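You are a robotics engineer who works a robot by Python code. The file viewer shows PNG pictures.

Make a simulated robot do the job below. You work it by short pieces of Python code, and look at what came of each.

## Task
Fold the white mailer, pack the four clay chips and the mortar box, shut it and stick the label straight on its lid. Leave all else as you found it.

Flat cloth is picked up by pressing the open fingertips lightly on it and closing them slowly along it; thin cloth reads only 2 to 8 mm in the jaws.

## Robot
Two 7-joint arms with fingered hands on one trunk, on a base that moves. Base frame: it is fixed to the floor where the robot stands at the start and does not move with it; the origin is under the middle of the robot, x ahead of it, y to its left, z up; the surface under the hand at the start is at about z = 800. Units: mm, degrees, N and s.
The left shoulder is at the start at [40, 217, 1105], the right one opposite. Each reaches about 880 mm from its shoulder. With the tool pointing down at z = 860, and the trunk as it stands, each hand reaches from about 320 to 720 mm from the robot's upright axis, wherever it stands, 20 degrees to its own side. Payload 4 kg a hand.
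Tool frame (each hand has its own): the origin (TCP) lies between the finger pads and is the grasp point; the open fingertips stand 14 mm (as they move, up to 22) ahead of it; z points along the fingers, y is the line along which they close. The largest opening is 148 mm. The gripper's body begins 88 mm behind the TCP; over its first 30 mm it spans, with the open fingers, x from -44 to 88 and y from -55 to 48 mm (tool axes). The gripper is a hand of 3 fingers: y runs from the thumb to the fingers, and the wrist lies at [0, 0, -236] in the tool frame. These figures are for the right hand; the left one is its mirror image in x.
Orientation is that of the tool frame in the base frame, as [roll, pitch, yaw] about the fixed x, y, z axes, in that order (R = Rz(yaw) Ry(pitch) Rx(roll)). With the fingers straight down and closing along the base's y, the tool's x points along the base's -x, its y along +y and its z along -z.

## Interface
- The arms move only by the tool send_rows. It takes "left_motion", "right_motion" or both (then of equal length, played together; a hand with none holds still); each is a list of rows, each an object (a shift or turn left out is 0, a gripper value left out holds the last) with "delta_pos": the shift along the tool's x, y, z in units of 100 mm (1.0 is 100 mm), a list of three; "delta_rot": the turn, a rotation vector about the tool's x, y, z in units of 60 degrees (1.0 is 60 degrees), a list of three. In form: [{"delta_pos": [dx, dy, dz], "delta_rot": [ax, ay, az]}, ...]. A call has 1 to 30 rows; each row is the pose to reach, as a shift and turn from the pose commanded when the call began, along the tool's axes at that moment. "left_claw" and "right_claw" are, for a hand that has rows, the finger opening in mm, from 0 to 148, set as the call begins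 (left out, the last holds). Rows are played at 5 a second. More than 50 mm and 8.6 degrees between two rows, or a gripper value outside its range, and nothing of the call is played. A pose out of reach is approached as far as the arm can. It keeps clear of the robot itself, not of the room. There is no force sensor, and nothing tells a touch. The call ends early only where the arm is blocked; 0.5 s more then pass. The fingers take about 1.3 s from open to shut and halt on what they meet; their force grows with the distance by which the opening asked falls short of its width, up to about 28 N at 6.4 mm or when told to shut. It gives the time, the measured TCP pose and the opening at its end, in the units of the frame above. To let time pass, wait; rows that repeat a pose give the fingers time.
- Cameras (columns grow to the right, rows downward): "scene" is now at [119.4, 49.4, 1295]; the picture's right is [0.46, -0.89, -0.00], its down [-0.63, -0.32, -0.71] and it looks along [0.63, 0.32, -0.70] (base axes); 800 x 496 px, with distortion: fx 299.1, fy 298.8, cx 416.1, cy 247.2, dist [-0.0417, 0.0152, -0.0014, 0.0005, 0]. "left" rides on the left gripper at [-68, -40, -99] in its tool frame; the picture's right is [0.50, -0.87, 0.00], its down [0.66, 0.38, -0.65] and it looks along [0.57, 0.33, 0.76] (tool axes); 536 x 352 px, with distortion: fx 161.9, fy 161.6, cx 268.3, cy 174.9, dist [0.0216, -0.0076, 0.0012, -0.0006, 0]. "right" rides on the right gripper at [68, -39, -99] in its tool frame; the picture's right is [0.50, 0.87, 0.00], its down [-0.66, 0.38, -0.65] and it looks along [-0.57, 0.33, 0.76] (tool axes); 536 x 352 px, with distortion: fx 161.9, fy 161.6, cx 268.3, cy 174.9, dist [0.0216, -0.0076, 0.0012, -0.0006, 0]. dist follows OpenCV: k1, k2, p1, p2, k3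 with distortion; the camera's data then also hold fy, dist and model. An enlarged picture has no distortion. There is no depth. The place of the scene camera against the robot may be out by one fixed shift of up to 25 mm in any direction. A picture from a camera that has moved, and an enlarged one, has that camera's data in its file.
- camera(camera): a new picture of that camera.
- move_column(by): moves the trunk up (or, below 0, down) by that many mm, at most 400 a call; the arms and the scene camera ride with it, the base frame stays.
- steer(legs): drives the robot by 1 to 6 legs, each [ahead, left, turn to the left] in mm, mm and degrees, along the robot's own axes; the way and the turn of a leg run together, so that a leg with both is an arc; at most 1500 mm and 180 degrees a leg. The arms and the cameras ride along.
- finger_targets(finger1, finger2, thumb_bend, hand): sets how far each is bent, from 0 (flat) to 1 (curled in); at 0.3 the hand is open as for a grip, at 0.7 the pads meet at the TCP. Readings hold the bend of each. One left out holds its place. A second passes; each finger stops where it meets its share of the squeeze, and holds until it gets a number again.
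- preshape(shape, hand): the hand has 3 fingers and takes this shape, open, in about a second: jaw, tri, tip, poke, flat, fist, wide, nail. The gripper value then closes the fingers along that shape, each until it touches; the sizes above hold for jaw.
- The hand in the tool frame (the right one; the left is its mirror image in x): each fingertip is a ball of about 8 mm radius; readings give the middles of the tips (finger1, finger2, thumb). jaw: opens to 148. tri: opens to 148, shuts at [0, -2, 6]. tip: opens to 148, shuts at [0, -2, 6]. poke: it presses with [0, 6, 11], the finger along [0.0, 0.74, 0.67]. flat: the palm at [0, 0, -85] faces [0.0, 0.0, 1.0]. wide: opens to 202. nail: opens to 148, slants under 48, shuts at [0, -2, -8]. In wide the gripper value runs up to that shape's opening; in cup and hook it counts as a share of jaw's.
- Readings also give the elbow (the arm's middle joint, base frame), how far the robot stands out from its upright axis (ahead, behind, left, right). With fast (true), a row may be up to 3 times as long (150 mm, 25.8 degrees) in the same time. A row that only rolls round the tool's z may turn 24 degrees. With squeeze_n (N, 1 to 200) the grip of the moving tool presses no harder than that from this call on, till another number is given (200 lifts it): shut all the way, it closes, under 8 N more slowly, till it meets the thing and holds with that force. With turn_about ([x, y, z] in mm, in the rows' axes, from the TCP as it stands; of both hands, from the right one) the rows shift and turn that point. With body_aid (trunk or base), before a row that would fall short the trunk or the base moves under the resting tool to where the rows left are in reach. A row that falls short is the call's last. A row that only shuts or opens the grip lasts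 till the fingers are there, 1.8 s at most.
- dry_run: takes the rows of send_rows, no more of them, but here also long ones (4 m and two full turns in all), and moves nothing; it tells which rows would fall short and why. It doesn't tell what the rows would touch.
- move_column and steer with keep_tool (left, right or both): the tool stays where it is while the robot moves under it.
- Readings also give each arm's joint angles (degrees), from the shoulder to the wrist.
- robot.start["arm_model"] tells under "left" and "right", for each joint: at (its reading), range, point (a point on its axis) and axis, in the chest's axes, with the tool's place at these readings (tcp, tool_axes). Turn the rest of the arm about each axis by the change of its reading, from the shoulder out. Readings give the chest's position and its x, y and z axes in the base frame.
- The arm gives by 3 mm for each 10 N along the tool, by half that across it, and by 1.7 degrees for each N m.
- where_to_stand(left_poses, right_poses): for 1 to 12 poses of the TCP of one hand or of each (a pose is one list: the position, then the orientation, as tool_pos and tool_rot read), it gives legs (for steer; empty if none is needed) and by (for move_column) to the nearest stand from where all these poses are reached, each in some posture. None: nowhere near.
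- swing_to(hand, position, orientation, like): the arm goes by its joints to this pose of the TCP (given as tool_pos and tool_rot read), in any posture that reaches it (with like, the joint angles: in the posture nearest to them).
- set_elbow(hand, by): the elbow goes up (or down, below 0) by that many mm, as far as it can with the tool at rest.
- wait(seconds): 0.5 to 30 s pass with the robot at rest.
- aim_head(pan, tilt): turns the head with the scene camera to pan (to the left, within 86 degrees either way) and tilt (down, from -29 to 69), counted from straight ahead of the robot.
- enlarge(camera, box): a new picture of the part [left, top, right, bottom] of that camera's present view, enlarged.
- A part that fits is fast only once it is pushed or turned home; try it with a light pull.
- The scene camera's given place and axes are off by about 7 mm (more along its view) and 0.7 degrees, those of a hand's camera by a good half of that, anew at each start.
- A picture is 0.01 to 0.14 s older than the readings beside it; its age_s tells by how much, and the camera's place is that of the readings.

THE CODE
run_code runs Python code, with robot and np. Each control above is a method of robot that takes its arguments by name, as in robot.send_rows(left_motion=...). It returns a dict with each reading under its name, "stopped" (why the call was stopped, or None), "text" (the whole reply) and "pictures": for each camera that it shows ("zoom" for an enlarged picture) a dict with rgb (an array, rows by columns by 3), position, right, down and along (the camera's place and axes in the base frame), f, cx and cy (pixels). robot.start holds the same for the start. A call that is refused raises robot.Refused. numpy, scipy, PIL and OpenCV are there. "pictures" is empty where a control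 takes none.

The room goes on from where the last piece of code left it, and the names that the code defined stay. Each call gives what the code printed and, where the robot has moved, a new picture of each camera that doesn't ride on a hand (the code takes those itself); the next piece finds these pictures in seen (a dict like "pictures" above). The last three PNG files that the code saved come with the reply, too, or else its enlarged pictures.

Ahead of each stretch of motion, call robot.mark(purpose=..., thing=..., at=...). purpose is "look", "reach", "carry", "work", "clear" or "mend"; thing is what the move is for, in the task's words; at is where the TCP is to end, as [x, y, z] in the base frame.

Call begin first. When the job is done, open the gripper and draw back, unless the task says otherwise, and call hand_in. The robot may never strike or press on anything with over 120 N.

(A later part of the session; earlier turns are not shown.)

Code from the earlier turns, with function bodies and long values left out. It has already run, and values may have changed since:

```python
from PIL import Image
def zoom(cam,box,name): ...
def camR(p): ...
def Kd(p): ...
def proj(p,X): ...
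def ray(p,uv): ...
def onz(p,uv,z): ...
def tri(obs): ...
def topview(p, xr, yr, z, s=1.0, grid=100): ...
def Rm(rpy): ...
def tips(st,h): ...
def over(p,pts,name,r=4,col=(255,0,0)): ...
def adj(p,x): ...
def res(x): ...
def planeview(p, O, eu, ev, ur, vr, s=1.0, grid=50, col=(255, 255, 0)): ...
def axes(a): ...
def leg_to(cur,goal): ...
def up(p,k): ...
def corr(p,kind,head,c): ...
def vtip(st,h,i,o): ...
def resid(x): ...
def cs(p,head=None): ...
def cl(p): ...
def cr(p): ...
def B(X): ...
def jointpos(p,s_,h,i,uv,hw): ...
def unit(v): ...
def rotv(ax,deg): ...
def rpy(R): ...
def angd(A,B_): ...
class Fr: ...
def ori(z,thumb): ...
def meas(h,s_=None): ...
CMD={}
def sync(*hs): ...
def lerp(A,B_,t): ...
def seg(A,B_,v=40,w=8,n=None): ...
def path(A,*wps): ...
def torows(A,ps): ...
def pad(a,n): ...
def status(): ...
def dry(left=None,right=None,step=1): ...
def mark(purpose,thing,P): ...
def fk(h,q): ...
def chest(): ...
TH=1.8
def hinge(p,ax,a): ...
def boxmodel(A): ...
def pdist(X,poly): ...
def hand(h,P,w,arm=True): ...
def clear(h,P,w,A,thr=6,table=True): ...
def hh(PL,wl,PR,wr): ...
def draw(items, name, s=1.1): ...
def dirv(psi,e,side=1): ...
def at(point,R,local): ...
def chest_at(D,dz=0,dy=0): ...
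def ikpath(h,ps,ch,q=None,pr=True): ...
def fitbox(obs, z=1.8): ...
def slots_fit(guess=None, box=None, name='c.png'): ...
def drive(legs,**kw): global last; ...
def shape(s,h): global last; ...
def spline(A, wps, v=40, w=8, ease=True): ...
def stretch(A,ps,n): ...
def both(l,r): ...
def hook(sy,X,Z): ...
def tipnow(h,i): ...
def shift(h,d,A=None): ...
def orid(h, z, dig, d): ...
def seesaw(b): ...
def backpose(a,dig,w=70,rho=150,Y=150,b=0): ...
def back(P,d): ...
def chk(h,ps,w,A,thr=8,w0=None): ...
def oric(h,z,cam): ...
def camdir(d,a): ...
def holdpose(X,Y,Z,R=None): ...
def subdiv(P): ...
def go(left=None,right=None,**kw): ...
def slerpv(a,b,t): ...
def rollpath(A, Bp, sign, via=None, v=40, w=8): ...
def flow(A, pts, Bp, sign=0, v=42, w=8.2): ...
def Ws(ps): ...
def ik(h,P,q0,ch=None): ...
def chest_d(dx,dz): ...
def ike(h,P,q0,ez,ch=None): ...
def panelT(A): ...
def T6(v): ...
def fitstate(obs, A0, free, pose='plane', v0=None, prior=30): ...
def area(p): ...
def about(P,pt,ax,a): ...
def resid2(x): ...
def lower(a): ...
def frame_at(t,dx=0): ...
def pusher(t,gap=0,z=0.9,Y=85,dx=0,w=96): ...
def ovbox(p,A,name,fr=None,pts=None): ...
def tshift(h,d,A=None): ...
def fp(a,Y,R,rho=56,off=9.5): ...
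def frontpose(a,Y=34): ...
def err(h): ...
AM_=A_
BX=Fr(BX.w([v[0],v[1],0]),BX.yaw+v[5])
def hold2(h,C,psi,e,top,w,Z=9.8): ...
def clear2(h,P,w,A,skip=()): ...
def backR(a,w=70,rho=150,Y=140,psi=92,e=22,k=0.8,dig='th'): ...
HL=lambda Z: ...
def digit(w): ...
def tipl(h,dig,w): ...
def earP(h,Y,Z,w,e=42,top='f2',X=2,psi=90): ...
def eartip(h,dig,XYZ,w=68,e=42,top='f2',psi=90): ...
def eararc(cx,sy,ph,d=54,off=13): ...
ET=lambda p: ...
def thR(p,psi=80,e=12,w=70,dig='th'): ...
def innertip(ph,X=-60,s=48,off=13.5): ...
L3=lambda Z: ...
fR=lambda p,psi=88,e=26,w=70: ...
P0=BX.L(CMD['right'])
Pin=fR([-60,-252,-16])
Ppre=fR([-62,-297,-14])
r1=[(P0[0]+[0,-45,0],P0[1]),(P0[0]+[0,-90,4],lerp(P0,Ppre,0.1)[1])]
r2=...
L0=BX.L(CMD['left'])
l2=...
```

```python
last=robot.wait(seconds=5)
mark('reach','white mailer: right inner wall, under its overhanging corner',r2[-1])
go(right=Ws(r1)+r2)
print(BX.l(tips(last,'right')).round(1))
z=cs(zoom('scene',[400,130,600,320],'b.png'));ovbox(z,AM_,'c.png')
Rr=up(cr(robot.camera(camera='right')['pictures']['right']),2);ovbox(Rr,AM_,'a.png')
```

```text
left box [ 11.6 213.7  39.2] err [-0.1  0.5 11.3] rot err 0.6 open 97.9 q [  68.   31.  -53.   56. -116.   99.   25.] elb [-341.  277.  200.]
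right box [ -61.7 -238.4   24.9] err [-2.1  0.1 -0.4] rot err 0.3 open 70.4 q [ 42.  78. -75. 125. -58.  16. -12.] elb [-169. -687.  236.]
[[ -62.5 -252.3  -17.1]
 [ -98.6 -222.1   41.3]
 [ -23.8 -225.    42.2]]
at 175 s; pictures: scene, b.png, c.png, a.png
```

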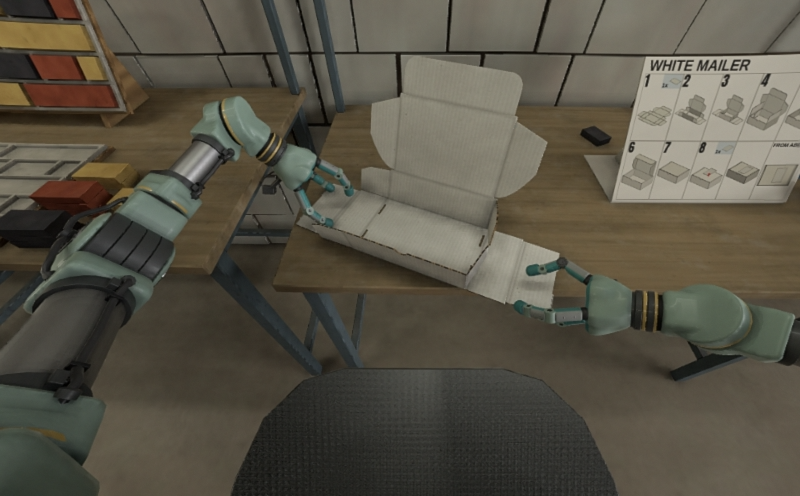

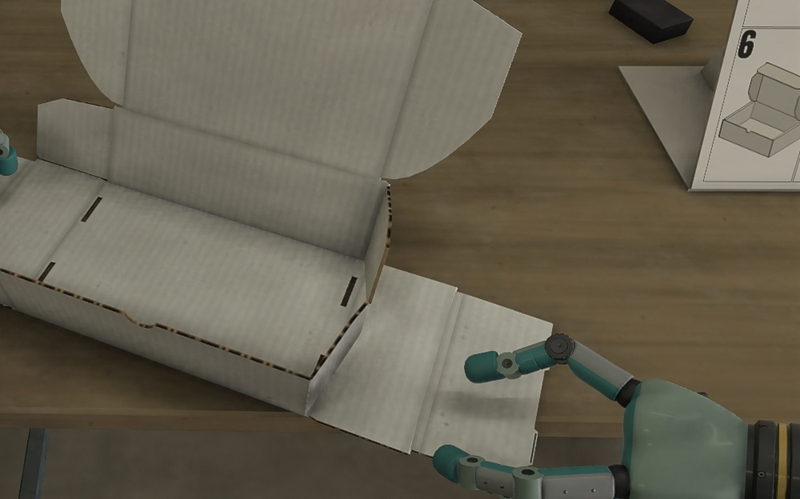

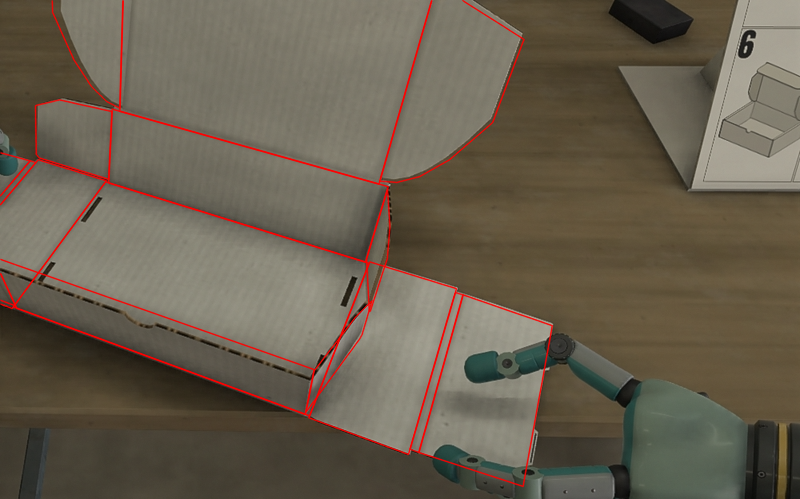

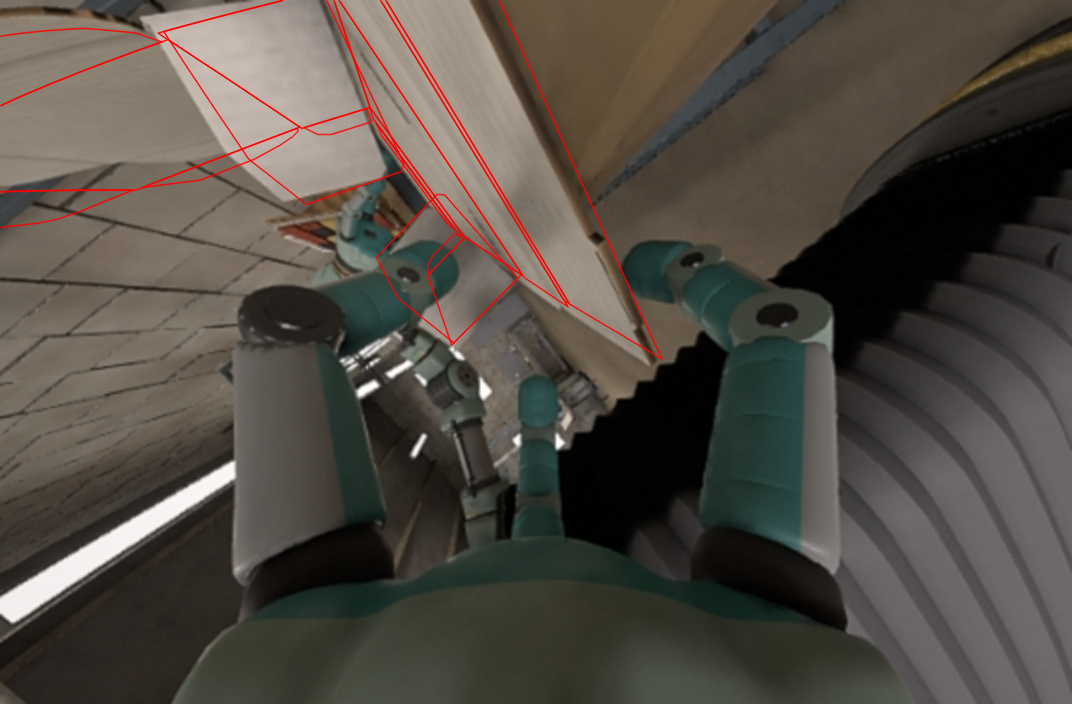

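```python
AM_.update(B=76,F=77,FR=78,BR=76)
l3=l2+seg(l2[-1],BX.W(L3(6)),v=8)
mark('reach','white mailer: hold the right outer wall flat',l3[-1])
go(left=l3,lc=110)
print(BX.l(tips(last,'left')).round(1))
z=cs(zoom('scene',[400,130,600,320],'b.png'))
Rr=up(cr(robot.camera(camera='right')['pictures']['right']),2);ovbox(Rr,AM_,'a.png')
```

```text
left box [   2.8 -104.3   18.3] err [ 2.8 -2.3  6.3] rot err 0.1 open 109.3 q [  80.   -4.  -84.   71. -139.  114.   43.] elb [-201.   90.  247.]
right box [ -61.3 -238.1   24.7] err [-1.7  0.4 -0.6] rot err 0.3 open 70.4 q [ 42.  78. -75. 125. -58.  16. -12.] elb [-167. -688.  236.]
[[ -52.2  -73.3   13.3]
 [   3.3 -166.4   12.5]
 [  57.6  -72.6   12.9]]
at 179 s; pictures: scene, b.png, a.png
```

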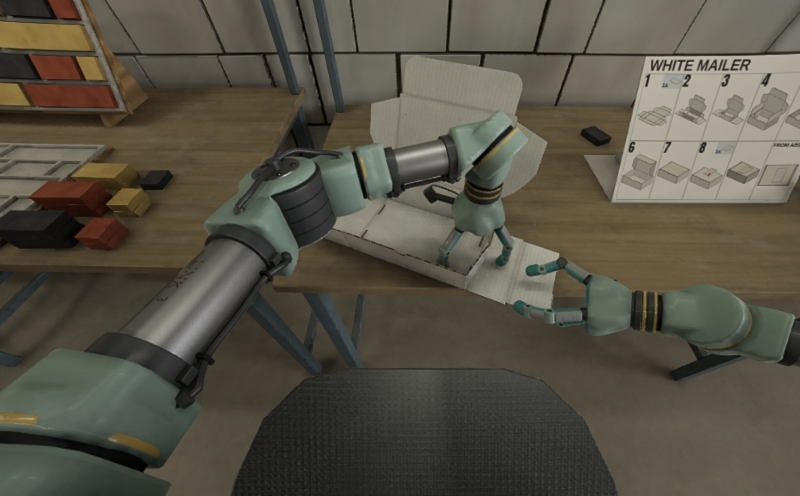

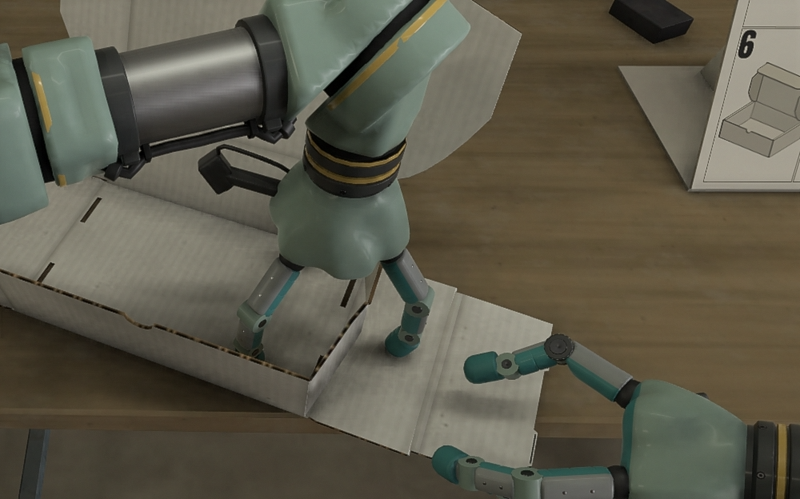

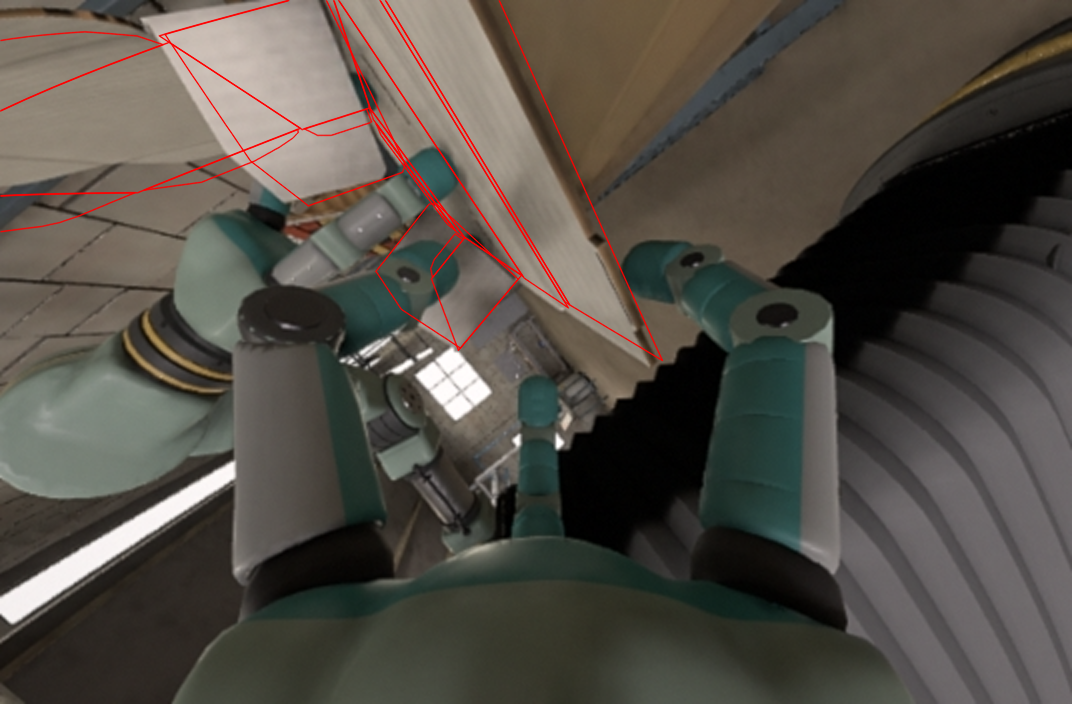

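```python
ps=Ws([fR(innertip(p,X=np.interp(p,[0,40],[-60,-56]))) for p in np.linspace(0,100,8)[1:]])
print(hh(meas('left'),110,ps[-1],70))
mark('work','white mailer: crease the right inner wall',ps[-1])
go(right=ps)
print(BX.l(tips(last,'right')).round(1))
z=cs(zoom('scene',[450,200,570,320],'b.png'));ovbox(z,dict(AM_,iR=100),'c.png')
Rr=up(cr(robot.camera(camera='right')['pictures']['right']),2);ovbox(Rr,dict(AM_,iR=100),'a.png')
```

```text
('f2p', 'thT', 19.5)
left box [   2.9 -104.1   18.5] err [ 2.9 -2.1  6.5] rot err 0.3 open 110.3 q [  80.   -4.  -84.   71. -139.  114.   43.] elb [-204.   93.  248.]
right box [ -55.9 -193.6   91.9] err [-0.3 -0.1 -1. ] rot err 0.2 open 69.3 q [ 66.  76. -87. 132. -93.  19.  33.] elb [-135. -667.  259.]
[[ -54.7 -205.9   52.4]
 [ -92.8 -177.2  108.2]
 [ -17.2 -179.9  109.2]]
at 181 s; pictures: scene, b.png, c.png, a.png
```

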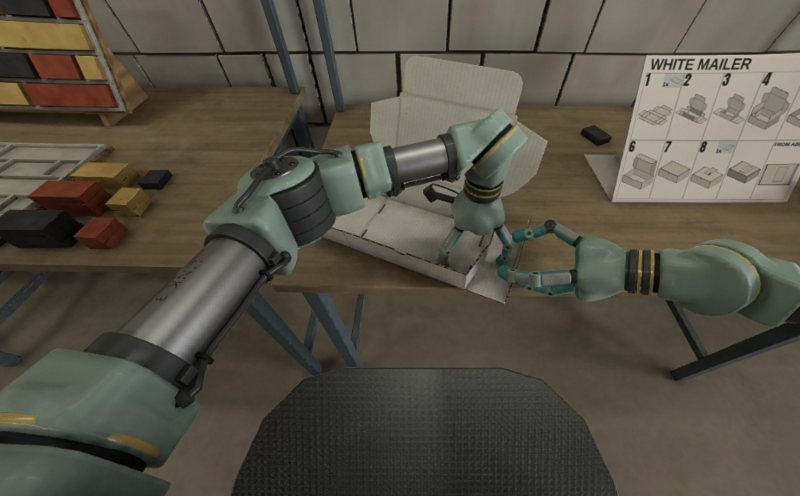

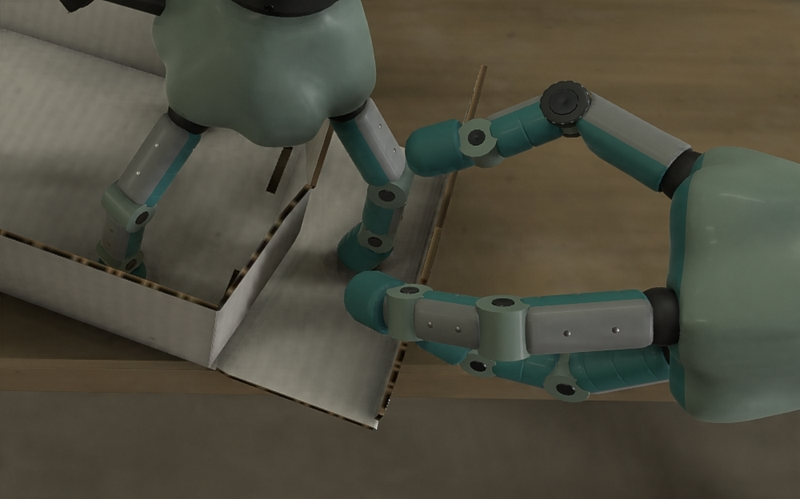

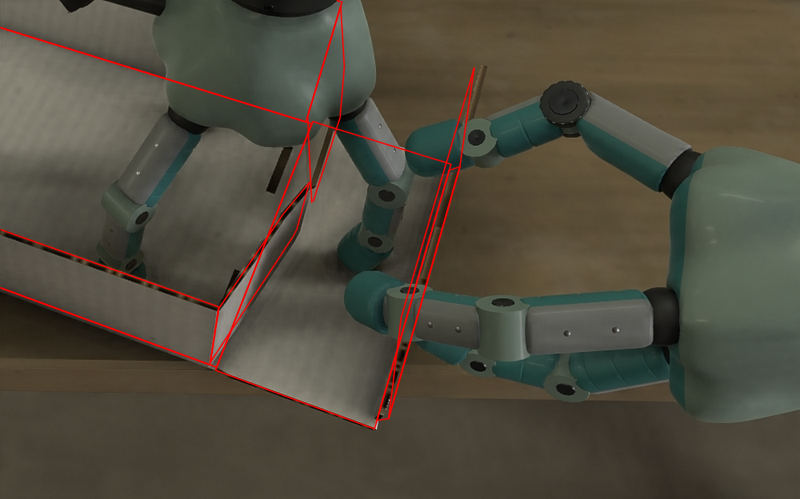

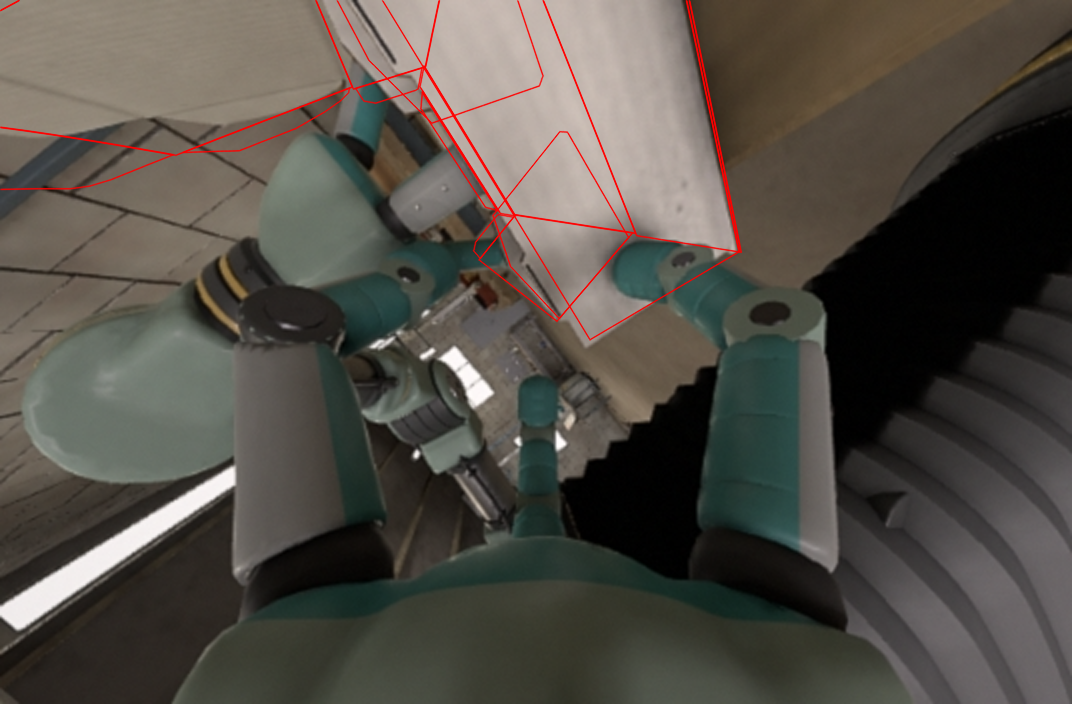

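```python
S=cs(robot.camera(camera='scene')['pictures']['scene'])
u=proj(S,BX.w([-80,-200,8]))[0];print(u)
z4=cs(zoom('scene',[int(u[0])-24,int(u[1])-20,int(u[0])+24,int(u[1])+10],'a.png'))
z5=cr(zoom('right',[290,80,400,150],'b.png'))
L=up(cl(robot.camera(camera='left')['pictures']['left']),2);Image.fromarray(L['rgb']).save('c.png')
```

```text
[506.02 300.52]
at 181 s; pictures: a.png, b.png, c.png
```

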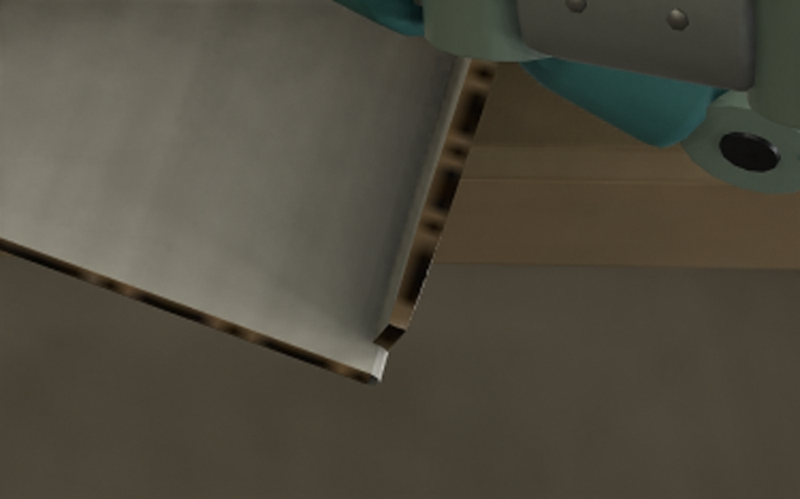

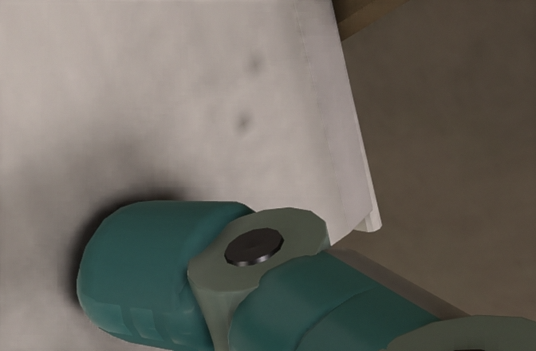

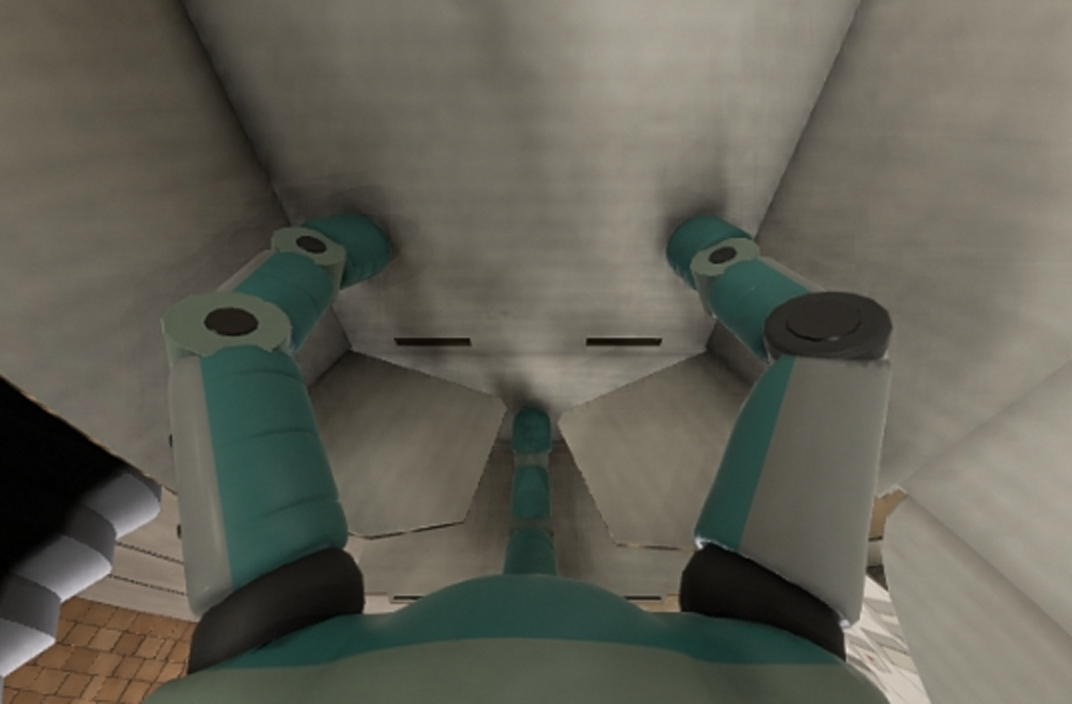

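```python
def panelT(A):
    g=lambda k:A.get(k,0.);z=TH/2;T={'base':A.get('T',np.eye(4))};I=T['base']
    for n,sx in (('F',-1),('B',1)):
        T[n]=I@hinge([sx*81.3,0,z],[0,-sx,0],g(n))
        for m,sy in (('L',1),('R',-1)): T[n+m]=T[n]@hinge([0,sy*122.5,z],[sy,0,0],g(n+m))
    T['lid']=T['B']@hinge([154.3,0,z],[0,-1,0],g('lid'));T['tuck']=T['lid']@hinge([315,0,z],[0,-1,0],g('tuck'))
    for m,sy in (('L',1),('R',-1)):
        T['d'+m]=T['lid']@hinge([0,sy*115,z],[sy,0,0],g('d'+m));s1=A.get('s'+m,min(g('i'+m),90))
        T['o'+m]=I@hinge([0,sy*125.7,z],[sy,0,0],g('o'+m));T['s'+m]=T['o'+m]@hinge([0,sy*199,z],[sy,0,0],s1);T['i'+m]=T['s'+m]@hinge([0,sy*205.3,z],[sy,0,0],g('i'+m)-s1)
    return T
POLY={n:p[:,:2].copy() for n,p in boxmodel({}).items()}
def boxmodel(A):
    T=panelT(A);return {n:np.c_[p,np.full(len(p),TH/2)]@T[n][:3,:3].T+T[n][:3,3] for n,p in POLY.items()}
AM_.update(iR=58)
TH_=lambda p,psi=80,e=20,w=70:eartip('right','th',p,w,e,'f2',psi)
def outertip(a,X,rho=62,off=13.5,sy=-1):
    a=np.radians(a);return [X,sy*(125.7+rho*np.cos(a)+off*np.sin(a)),0.9+rho*np.sin(a)-off*np.cos(a)]
Pin=TH_([-74,-189,-16],76);Ppre=TH_([-80,-240,-14],76);P0=BX.L(CMD['right'])
r1=Ws([fR(innertip(p,X=-58)) for p in (80,60,40)])
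r2=spline(r1[-1],Ws([(np.array([-88,-262,38.]),lerp(P0,Ppre,0.6)[1]),Ppre,Pin]),v=30)
chk('right',r2,70,AM_,thr=15)
HB=lambda Z:hold2('left',(0,35),90,45,'f2',70,Z)
L0=BX.L(CMD['left'])
l2=spline(CMD['left'],Ws([(L0[0]+[0,0,50],L0[1]),(np.array([0,-80,122.]),lerp(L0,HB(0),0.3)[1]),(np.array([0,-10,105.]),lerp(L0,HB(0),0.85)[1]),HB(45)]),v=42)+seg(BX.W(HB(45)),BX.W(HB(24)),v=21)
chk('left',l2,70,AM_,thr=15,w0=110)
def pinchP(Z,e,X=-8,Y=-139,w=70): return hold2('right',(X,Y),90,e,'f2',w,Z)
up4=[TH_(outertip(a,np.interp(a,[0,40],[-74,-68])),np.interp(a,[0,90],[76,88]),np.interp(a,[0,90],[20,32])) for a in np.linspace(0,90,7)]
for P,a in zip(up4,np.linspace(0,90,7)): print(a,clear('right',P,70,dict(AM_,oR=a,FR=max(78,a),BR=max(76,a)),14))
st5=[(pinchP(56,45,-60),62),(pinchP(54,55),85),(pinchP(44,70),112),(pinchP(33,85),140)]
for P,ph in st5: print(ph,clear('right',P,70,dict(AM_,oR=90,FR=90,BR=90,iR=ph,B=90,F=90),18),hh(P,70,HB(15),70)[2] if 0 else hh(HB(15),70,P,70))
ikpath('right',r1+r2+Ws(up4)+Ws([p for p,_ in st5]),chest())
dry([CMD['left']]*3+l2,r1+r2);
```

```text
right 10 rows {'iR': ('thT', -1.5, 0), 'oR': ('thd', 6.6, 9), 'sR': ('thd', 6.6, 9), 'table': ('thT', 9.0, 9)}
left 9 rows {'FR': ('f2T', 11.1, 0), 'BR': ('f2T', 9.9, 0), 'base': ('thT', 14.2, 8)}
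0.0 {'oR': ('thd', 3.1), 'sR': ('thd', 3.1), 'iR': ('thd', 7.9), 'table': ('thT', 8.5)}
15.0 {'oR': ('thT', 4.6), 'sR': ('thd', 5.6), 'iR': ('thd', 11.4), 'table': ('thT', 7.5)}
30.0 {'oR': ('thT', 4.6), 'sR': ('thd', 7.5), 'iR': ('thd', 13.7)}
45.0 {'oR': ('thT', 4.6), 'sR': ('thd', 8.6)}
60.0 {'oR': ('thT', 4.6), 'sR': ('thT', 8.7)}
75.0 {'oR': ('thT', 4.6), 'sR': ('thT', 8.7)}
90.0 {'FR': ('thT', 7.8), 'oR': ('thT', 4.6), 'sR': ('thT', 8.7)}
62 {'F': ('f1T', 14.0), 'FR': ('thT', 7.6), 'oR': ('thT', 4.4), 'sR': ('thT', 13.6), 'iR': ('f2T', 0.1)} ('f2m', 'f2T', 91.1)
85 {'FR': ('f1T', 7.6), 'BR': ('thT', 7.6), 'oR': ('f1T', 4.4), 'sR': ('f1d', 14.9), 'iR': ('f2T', 4.4)} ('f2d', 'f2T', 64.3)
112 {'FR': ('f1T', 7.6), 'BR': ('thT', 7.6), 'oR': ('f1T', 4.4), 'iR': ('f2T', -1.1)} ('f2d', 'f2m', 50.7)
140 {'FR': ('f1T', 7.6), 'BR': ('thT', 7.6), 'oR': ('f1T', 4.4), 'sR': ('f1m', 14.1), 'iR': ('f2T', 2.4)} ('f2m', 'f2p', 34.4)
    0 [ 64.  78. -85. 131. -83.  19.  21.] 0.0 elbow [-146. -681.  257.]
    6 [ 27.  85. -65. 131. -21.   8. -17.] 0.0 elbow [-195. -714.  254.]
    7 [ 13.  84. -52. 132. -11.   6. -20.] 0.0 elbow [-202. -717.  245.]
    12 [ 14.  65. -56. 137.  12. -22. -13.] 0.0 elbow [-192. -667.  134.]
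    18 [ 55.  65. -75. 141.  58. -38. -28.] 0.0 elbow [-109. -629.  205.]
    23 [  93.   31. -100.  103.  117.  -91.  -27.] 0.0 elbow [ -11. -415.  317.]
every row is in reach
left fingertips at the last pose, as now bent (base frame): [[151.0, 586.0, 816.0], [208.0, 521.0, 882.0], [261.0, 589.0, 816.0]]
right fingertips at the last pose, as now bent (base frame): [[69.0, 371.0, 781.0], [107.0, 385.0, 842.0], [139.0, 355.0, 781.0]]
at 181 s; pictures: scene
```

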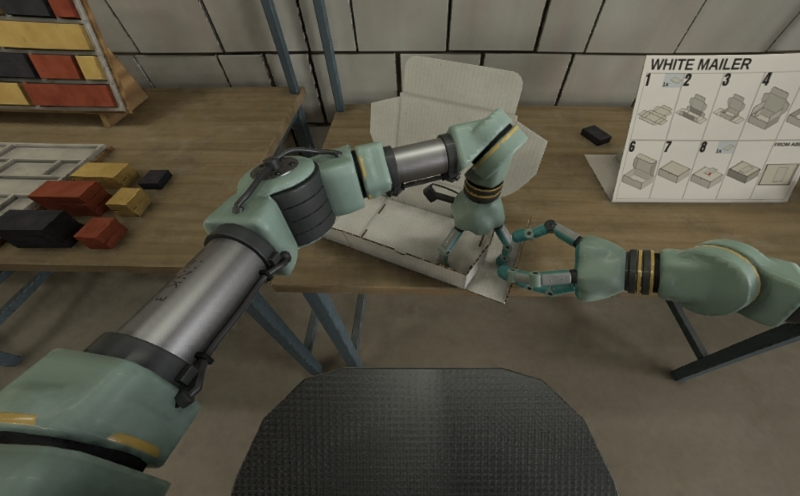

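```python
r1=Ws([fR([-58,y,z]) for y,z in ((-226,50),(-250,44))])
r2=spline(r1[-1],Ws([(np.array([-80,-270,72.]),lerp(P0,Ppre,0.25)[1]),(np.array([-104,-262,30.]),lerp(P0,Ppre,0.75)[1]),Ppre,Pin]),v=32)
chk('right',r1[1:]+r2,70,AM_,thr=15)
print(np.round([BX.l(p[0]) for p in r2]))
dry(right=r1+r2+Ws(up4)+Ws([p for p,_ in st5]));
```

```text
right 11 rows {'iR': ('thd', 11.4, 10), 'oR': ('thd', 6.6, 10), 'sR': ('thd', 6.6, 10), 'table': ('thT', 9.0, 10)}
[[ -70. -258.   80.]
 [ -79. -270.   73.]
 [ -86. -269.   64.]
 [ -92. -268.   54.]
 [ -97. -266.   44.]
 [-102. -263.   33.]
 [-109. -255.   21.]
 [-115. -237.   10.]
 [-114. -209.    7.]
 [-110. -178.    6.]]
right hand would fall short: row 23 (row 23: the arm would meet the other arm; short by 16.0 mm and 16.0 degrees; no clear posture reaches the last pose from here; it does with the base 100.0 mm ahead and 0.0 to the left; it does with the tool turned by [14.0, 4.0, 0.0] degrees about the base axes; with body_aid the robot looks for a place from which the rows are in reach)
right fingertips at the last pose, as now bent (base frame): [[168.0, 406.0, 831.0], [201.0, 471.0, 836.0], [241.0, 408.0, 831.0]]
at 181 s; pictures: scene
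```

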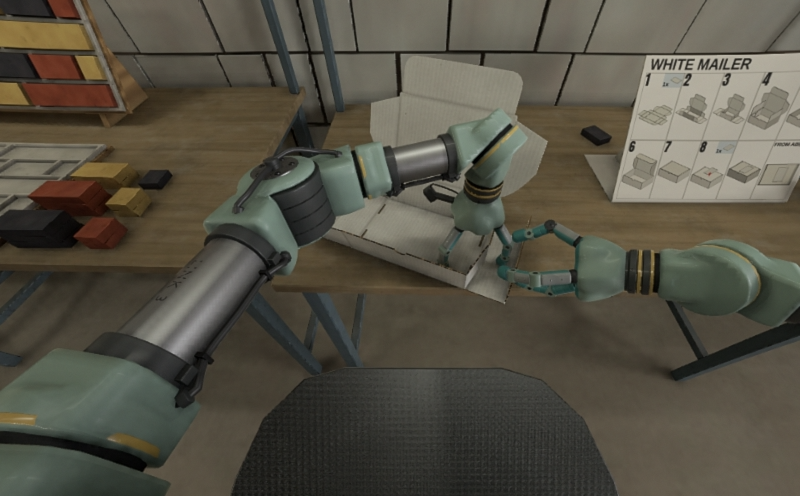

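```python
CMD['left']=shift('left',[2.8,-2.2,0])
L0=BX.L(CMD['left'])
l2=spline(CMD['left'],Ws([(L0[0]+[0,0,50],L0[1]),(np.array([0,-80,122.]),lerp(L0,HB(0),0.3)[1]),(np.array([0,-10,105.]),lerp(L0,HB(0),0.85)[1]),HB(45)]),v=42)+seg(BX.W(HB(45)),BX.W(HB(24)),v=21)+seg(BX.W(HB(24)),BX.W(HB(9)),v=8)
mark('clear','white mailer: let go of the right inner wall',r1[-1])
go(right=r1,show=False)
mark('reach','white mailer: hold the base, thumb under the right outer wall',r2[-1])
go(left=l2,right=r2,lc=70)
print(BX.l(tips(last,'left')).round(1),BX.l(tips(last,'right')).round(1))
z=cs(zoom('scene',[400,130,600,320],'b.png'));ovbox(z,AM_,'c.png')
Rr=up(cr(robot.camera(camera='right')['pictures']['right']),2);ovbox(Rr,AM_,'a.png')
```

```text
left box [-4.  25.2 37.5] err [-4.   1.2  9.1] rot err 1.4 open 69.0 q [  67.   18.  -59.   60. -110.  106.    8.] elb [-283.  217.  181.]
right box [-113.9 -183.5   24.2] err [-4.2 -5.2 17.9] rot err 2.9 open 62.7 q [ -7.  54. -25. 140.  49. -34. -51.] elb [-264. -660.   77.]
[[-41.   35.4  16.9]
 [ -5.4  -9.3  64. ]
 [ 32.1  35.7  19.4]] [[-148.9 -175.9    0. ]
 [-110.8 -163.5   62.8]
 [ -89.9 -193.2   11. ]]
at 185 s; pictures: scene, b.png, c.png, a.png
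```

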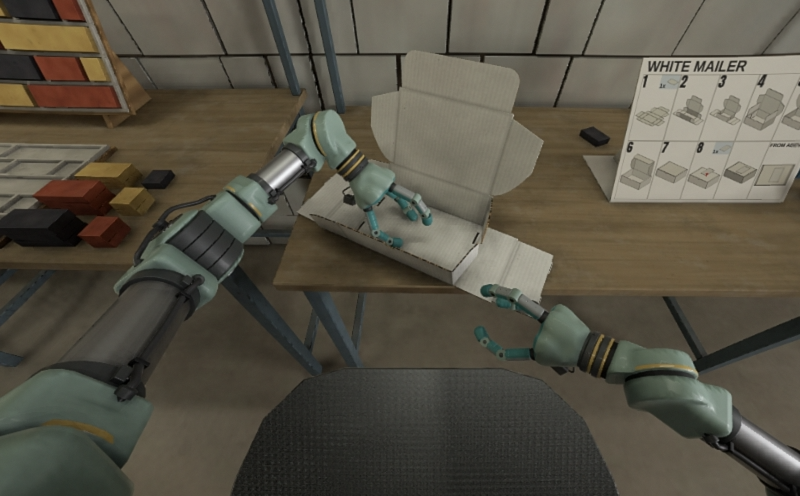

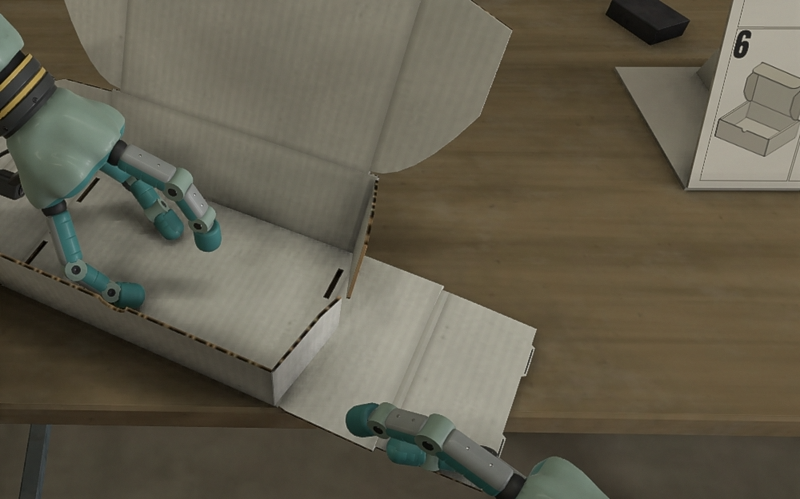

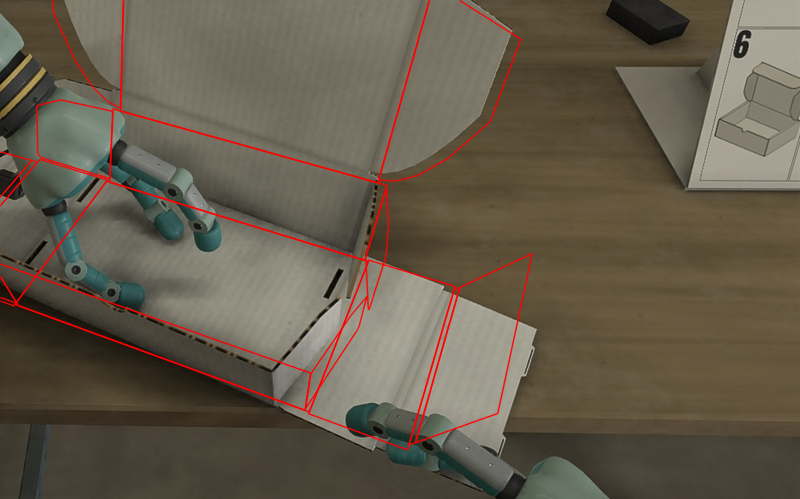

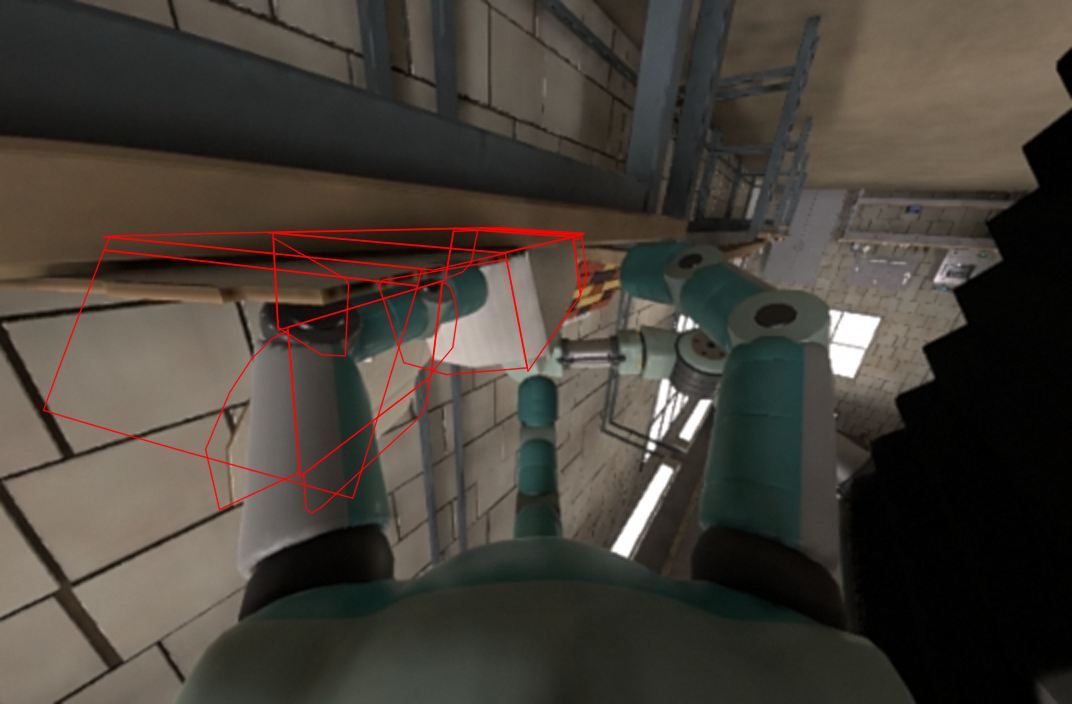

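```python
ps=[shift('right',[-6,-3,24]),shift('right',[-22,-8,44]),shift('right',[-42,-10,56])]
r=dry(right=ps)
if 'every row' in r['text']:
    mark('mend','white mailer: lift the thumb off the right inner wall',ps[-1])
    go(right=ps)
    print(BX.l(tips(last,'right')).round(1))
    z=cs(zoom('scene',[290,130,590,320],'b.png'))
    Rr=up(cr(robot.camera(camera='right')['pictures']['right']),2);Image.fromarray(Rr['rgb']).save('a.png')
    L=up(cl(robot.camera(camera='left')['pictures']['left']),2);Image.fromarray(L['rgb']).save('c.png')
```

```text
right hand would fall short: row 2, 3 (row 2: joint 4 at its end (1 is at the shoulder); short by 12.0 mm and 0.0 degrees; the last pose is in reach with the trunk moved by 50.0 mm; with body_aid the robot looks for a place from which the rows are in reach)
right fingertips at the last pose, as now bent (base frame): [[24.0, 360.0, 837.0], [65.0, 373.0, 898.0], [87.0, 345.0, 844.0]]
at 185 s; pictures: scene
```

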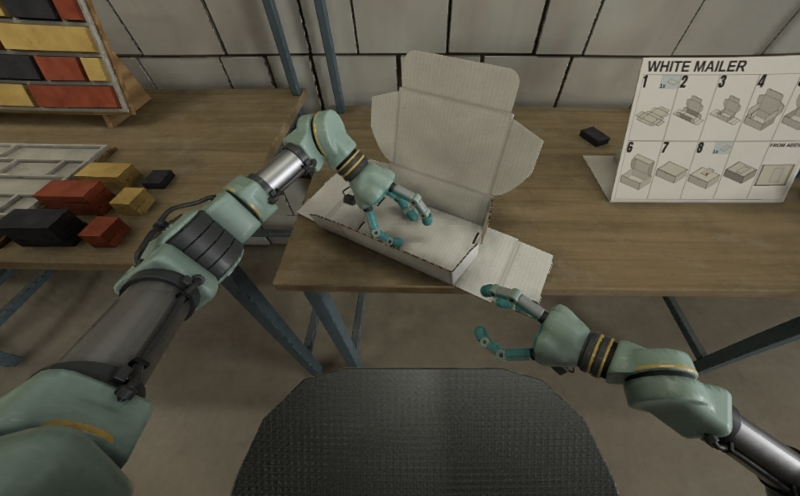

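```python
ps=[shift('right',[0,-6,28]),shift('right',[0,-36,56]),shift('right',[0,-76,72]),shift('right',[0,-100,72])]
r=dry(right=ps)
if 'every row' in r['text']:
    mark('mend','white mailer: lift the thumb off the right inner wall',ps[-1])
    go(right=ps)
    print(BX.l(tips(last,'right')).round(1))
    z=cs(zoom('scene',[290,130,590,320],'b.png'))
    Rr=up(cr(robot.camera(camera='right')['pictures']['right']),2);Image.fromarray(Rr['rgb']).save('a.png')
    L=up(cl(robot.camera(camera='left')['pictures']['left']),2);Image.fromarray(L['rgb']).save('c.png')
```

```text
every row is in reach
right fingertips at the last pose, as now bent (base frame): [[69.0, 271.0, 853.0], [110.0, 285.0, 914.0], [132.0, 257.0, 860.0]]
left box [-1.6 27.5 35.2] err [-1.6  3.5  6.8] rot err 0.8 open 70.4 q [  67.   18.  -59.   60. -110.  106.    9.] elb [-285.  219.  177.]
right box [-111.  -277.5   77.3] err [-1.3  0.8 -1. ] rot err 0.3 open 70.2 q [-60.  81.  23. 143.  51.  -3. -54.] elb [-254. -738.  257.]
[[-147.1 -270.3   54.6]
 [-106.5 -257.3  115.6]
 [ -76.3 -287.9   54.8]]
at 187 s; pictures: scene, b.png, a.png, c.png
```

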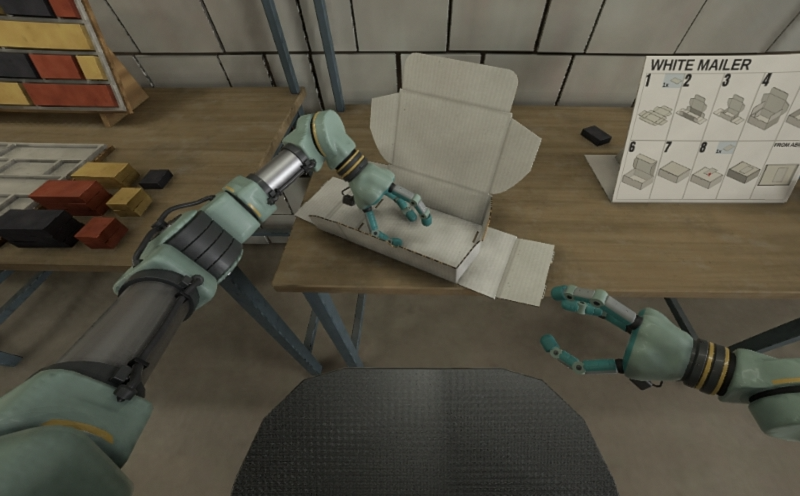

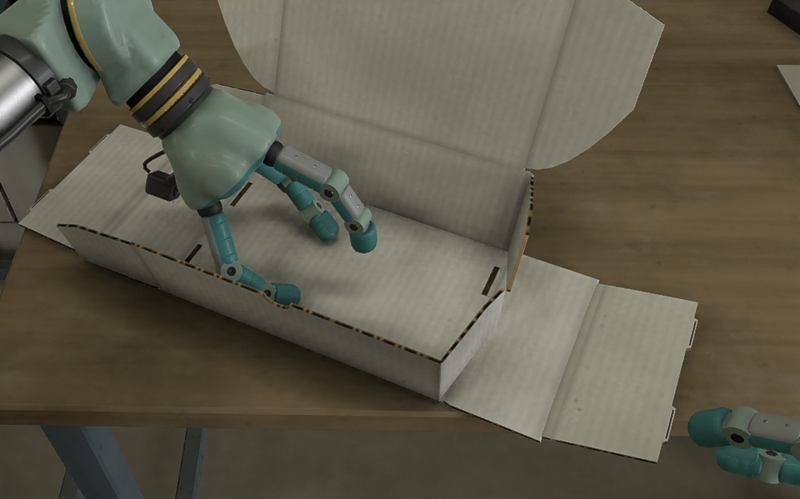

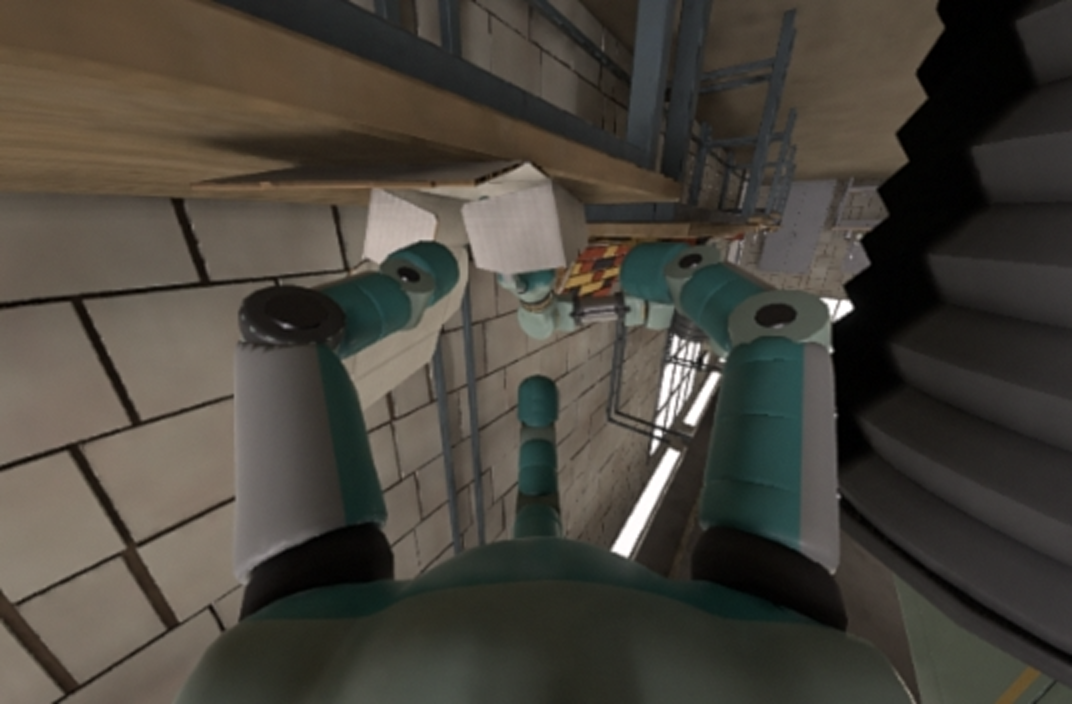

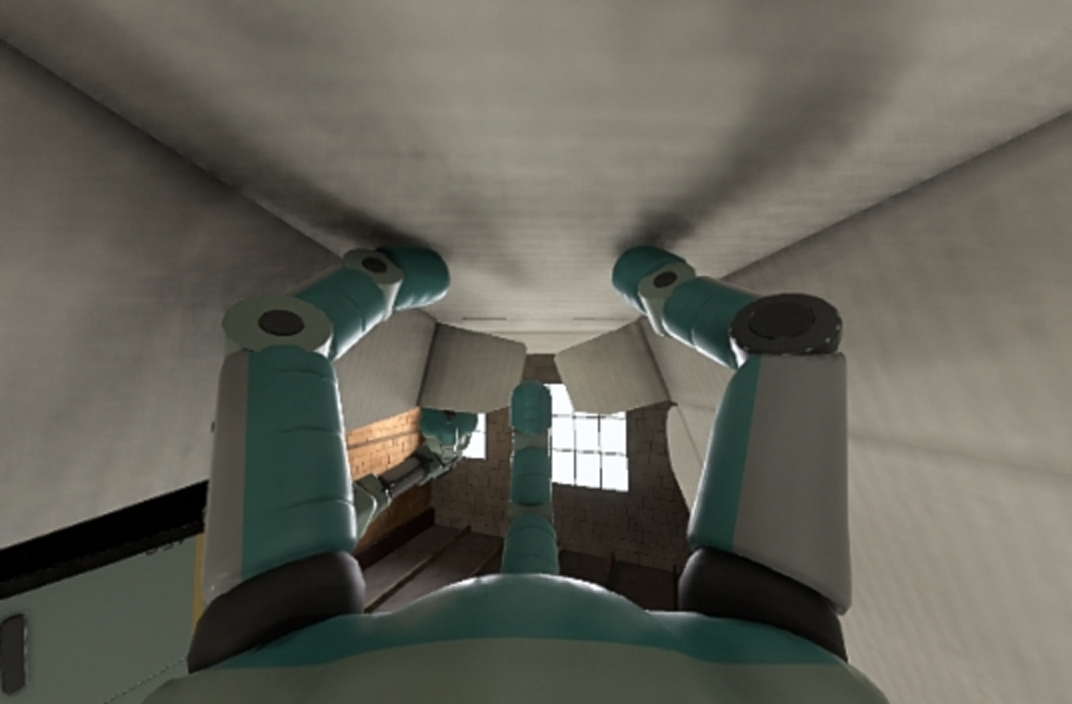

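```python
obs=[(z,(657,461),'iR',(-75.3,-276.3)),(z,(697,302),'iR',(75.3,-276.3)),(z,(20,224),'iL',(-75.3,276.3)),(z,(121,125),'iL',(75.3,276.3)),(z,(491,280),'base',(43.3,-119.6)),(z,(241,194),'base',(43.3,119.6)),(z,(541,440),'oR',(-83,-199)),(z,(598,280),'oR',(83,-199)),
(z,(441,362),'F',(-154.3,-122.5,0.9)),(z,(281,299),'F',(-154.3,0,0.9)),(z,(527,170),'B',(154.3,-115)),(z,(276,93),'B',(154.3,115)),(z,(664,25),'dR',(286.5,-179.5)),(z,(502,291),'FR',(-137,-200,.9)),(z,(526,236),'BR',(137,-200,.9))]
A,v=fitstate(obs,dict(AM_,iR=25),['F','B','iR','FR','BR'])
ovbox(z,A,'c.png')
L=up(cl(robot.camera(camera='left')['pictures']['left']),2);ovbox(L,A,'a.png')
```

```text
res mm [0.5 0.8 0.4 0.7 0.6 0.7 0.8 0.5 0.1 3.2 2.7 2.9 2.5 3.  0.7]
pose [ 9.7 16.8  0.   0.   0.  -2.1] {'F': 76.0, 'B': 70.4, 'iR': 14.3, 'FR': 77.7, 'BR': 77.7}
at 187 s; pictures: c.png, a.png
```

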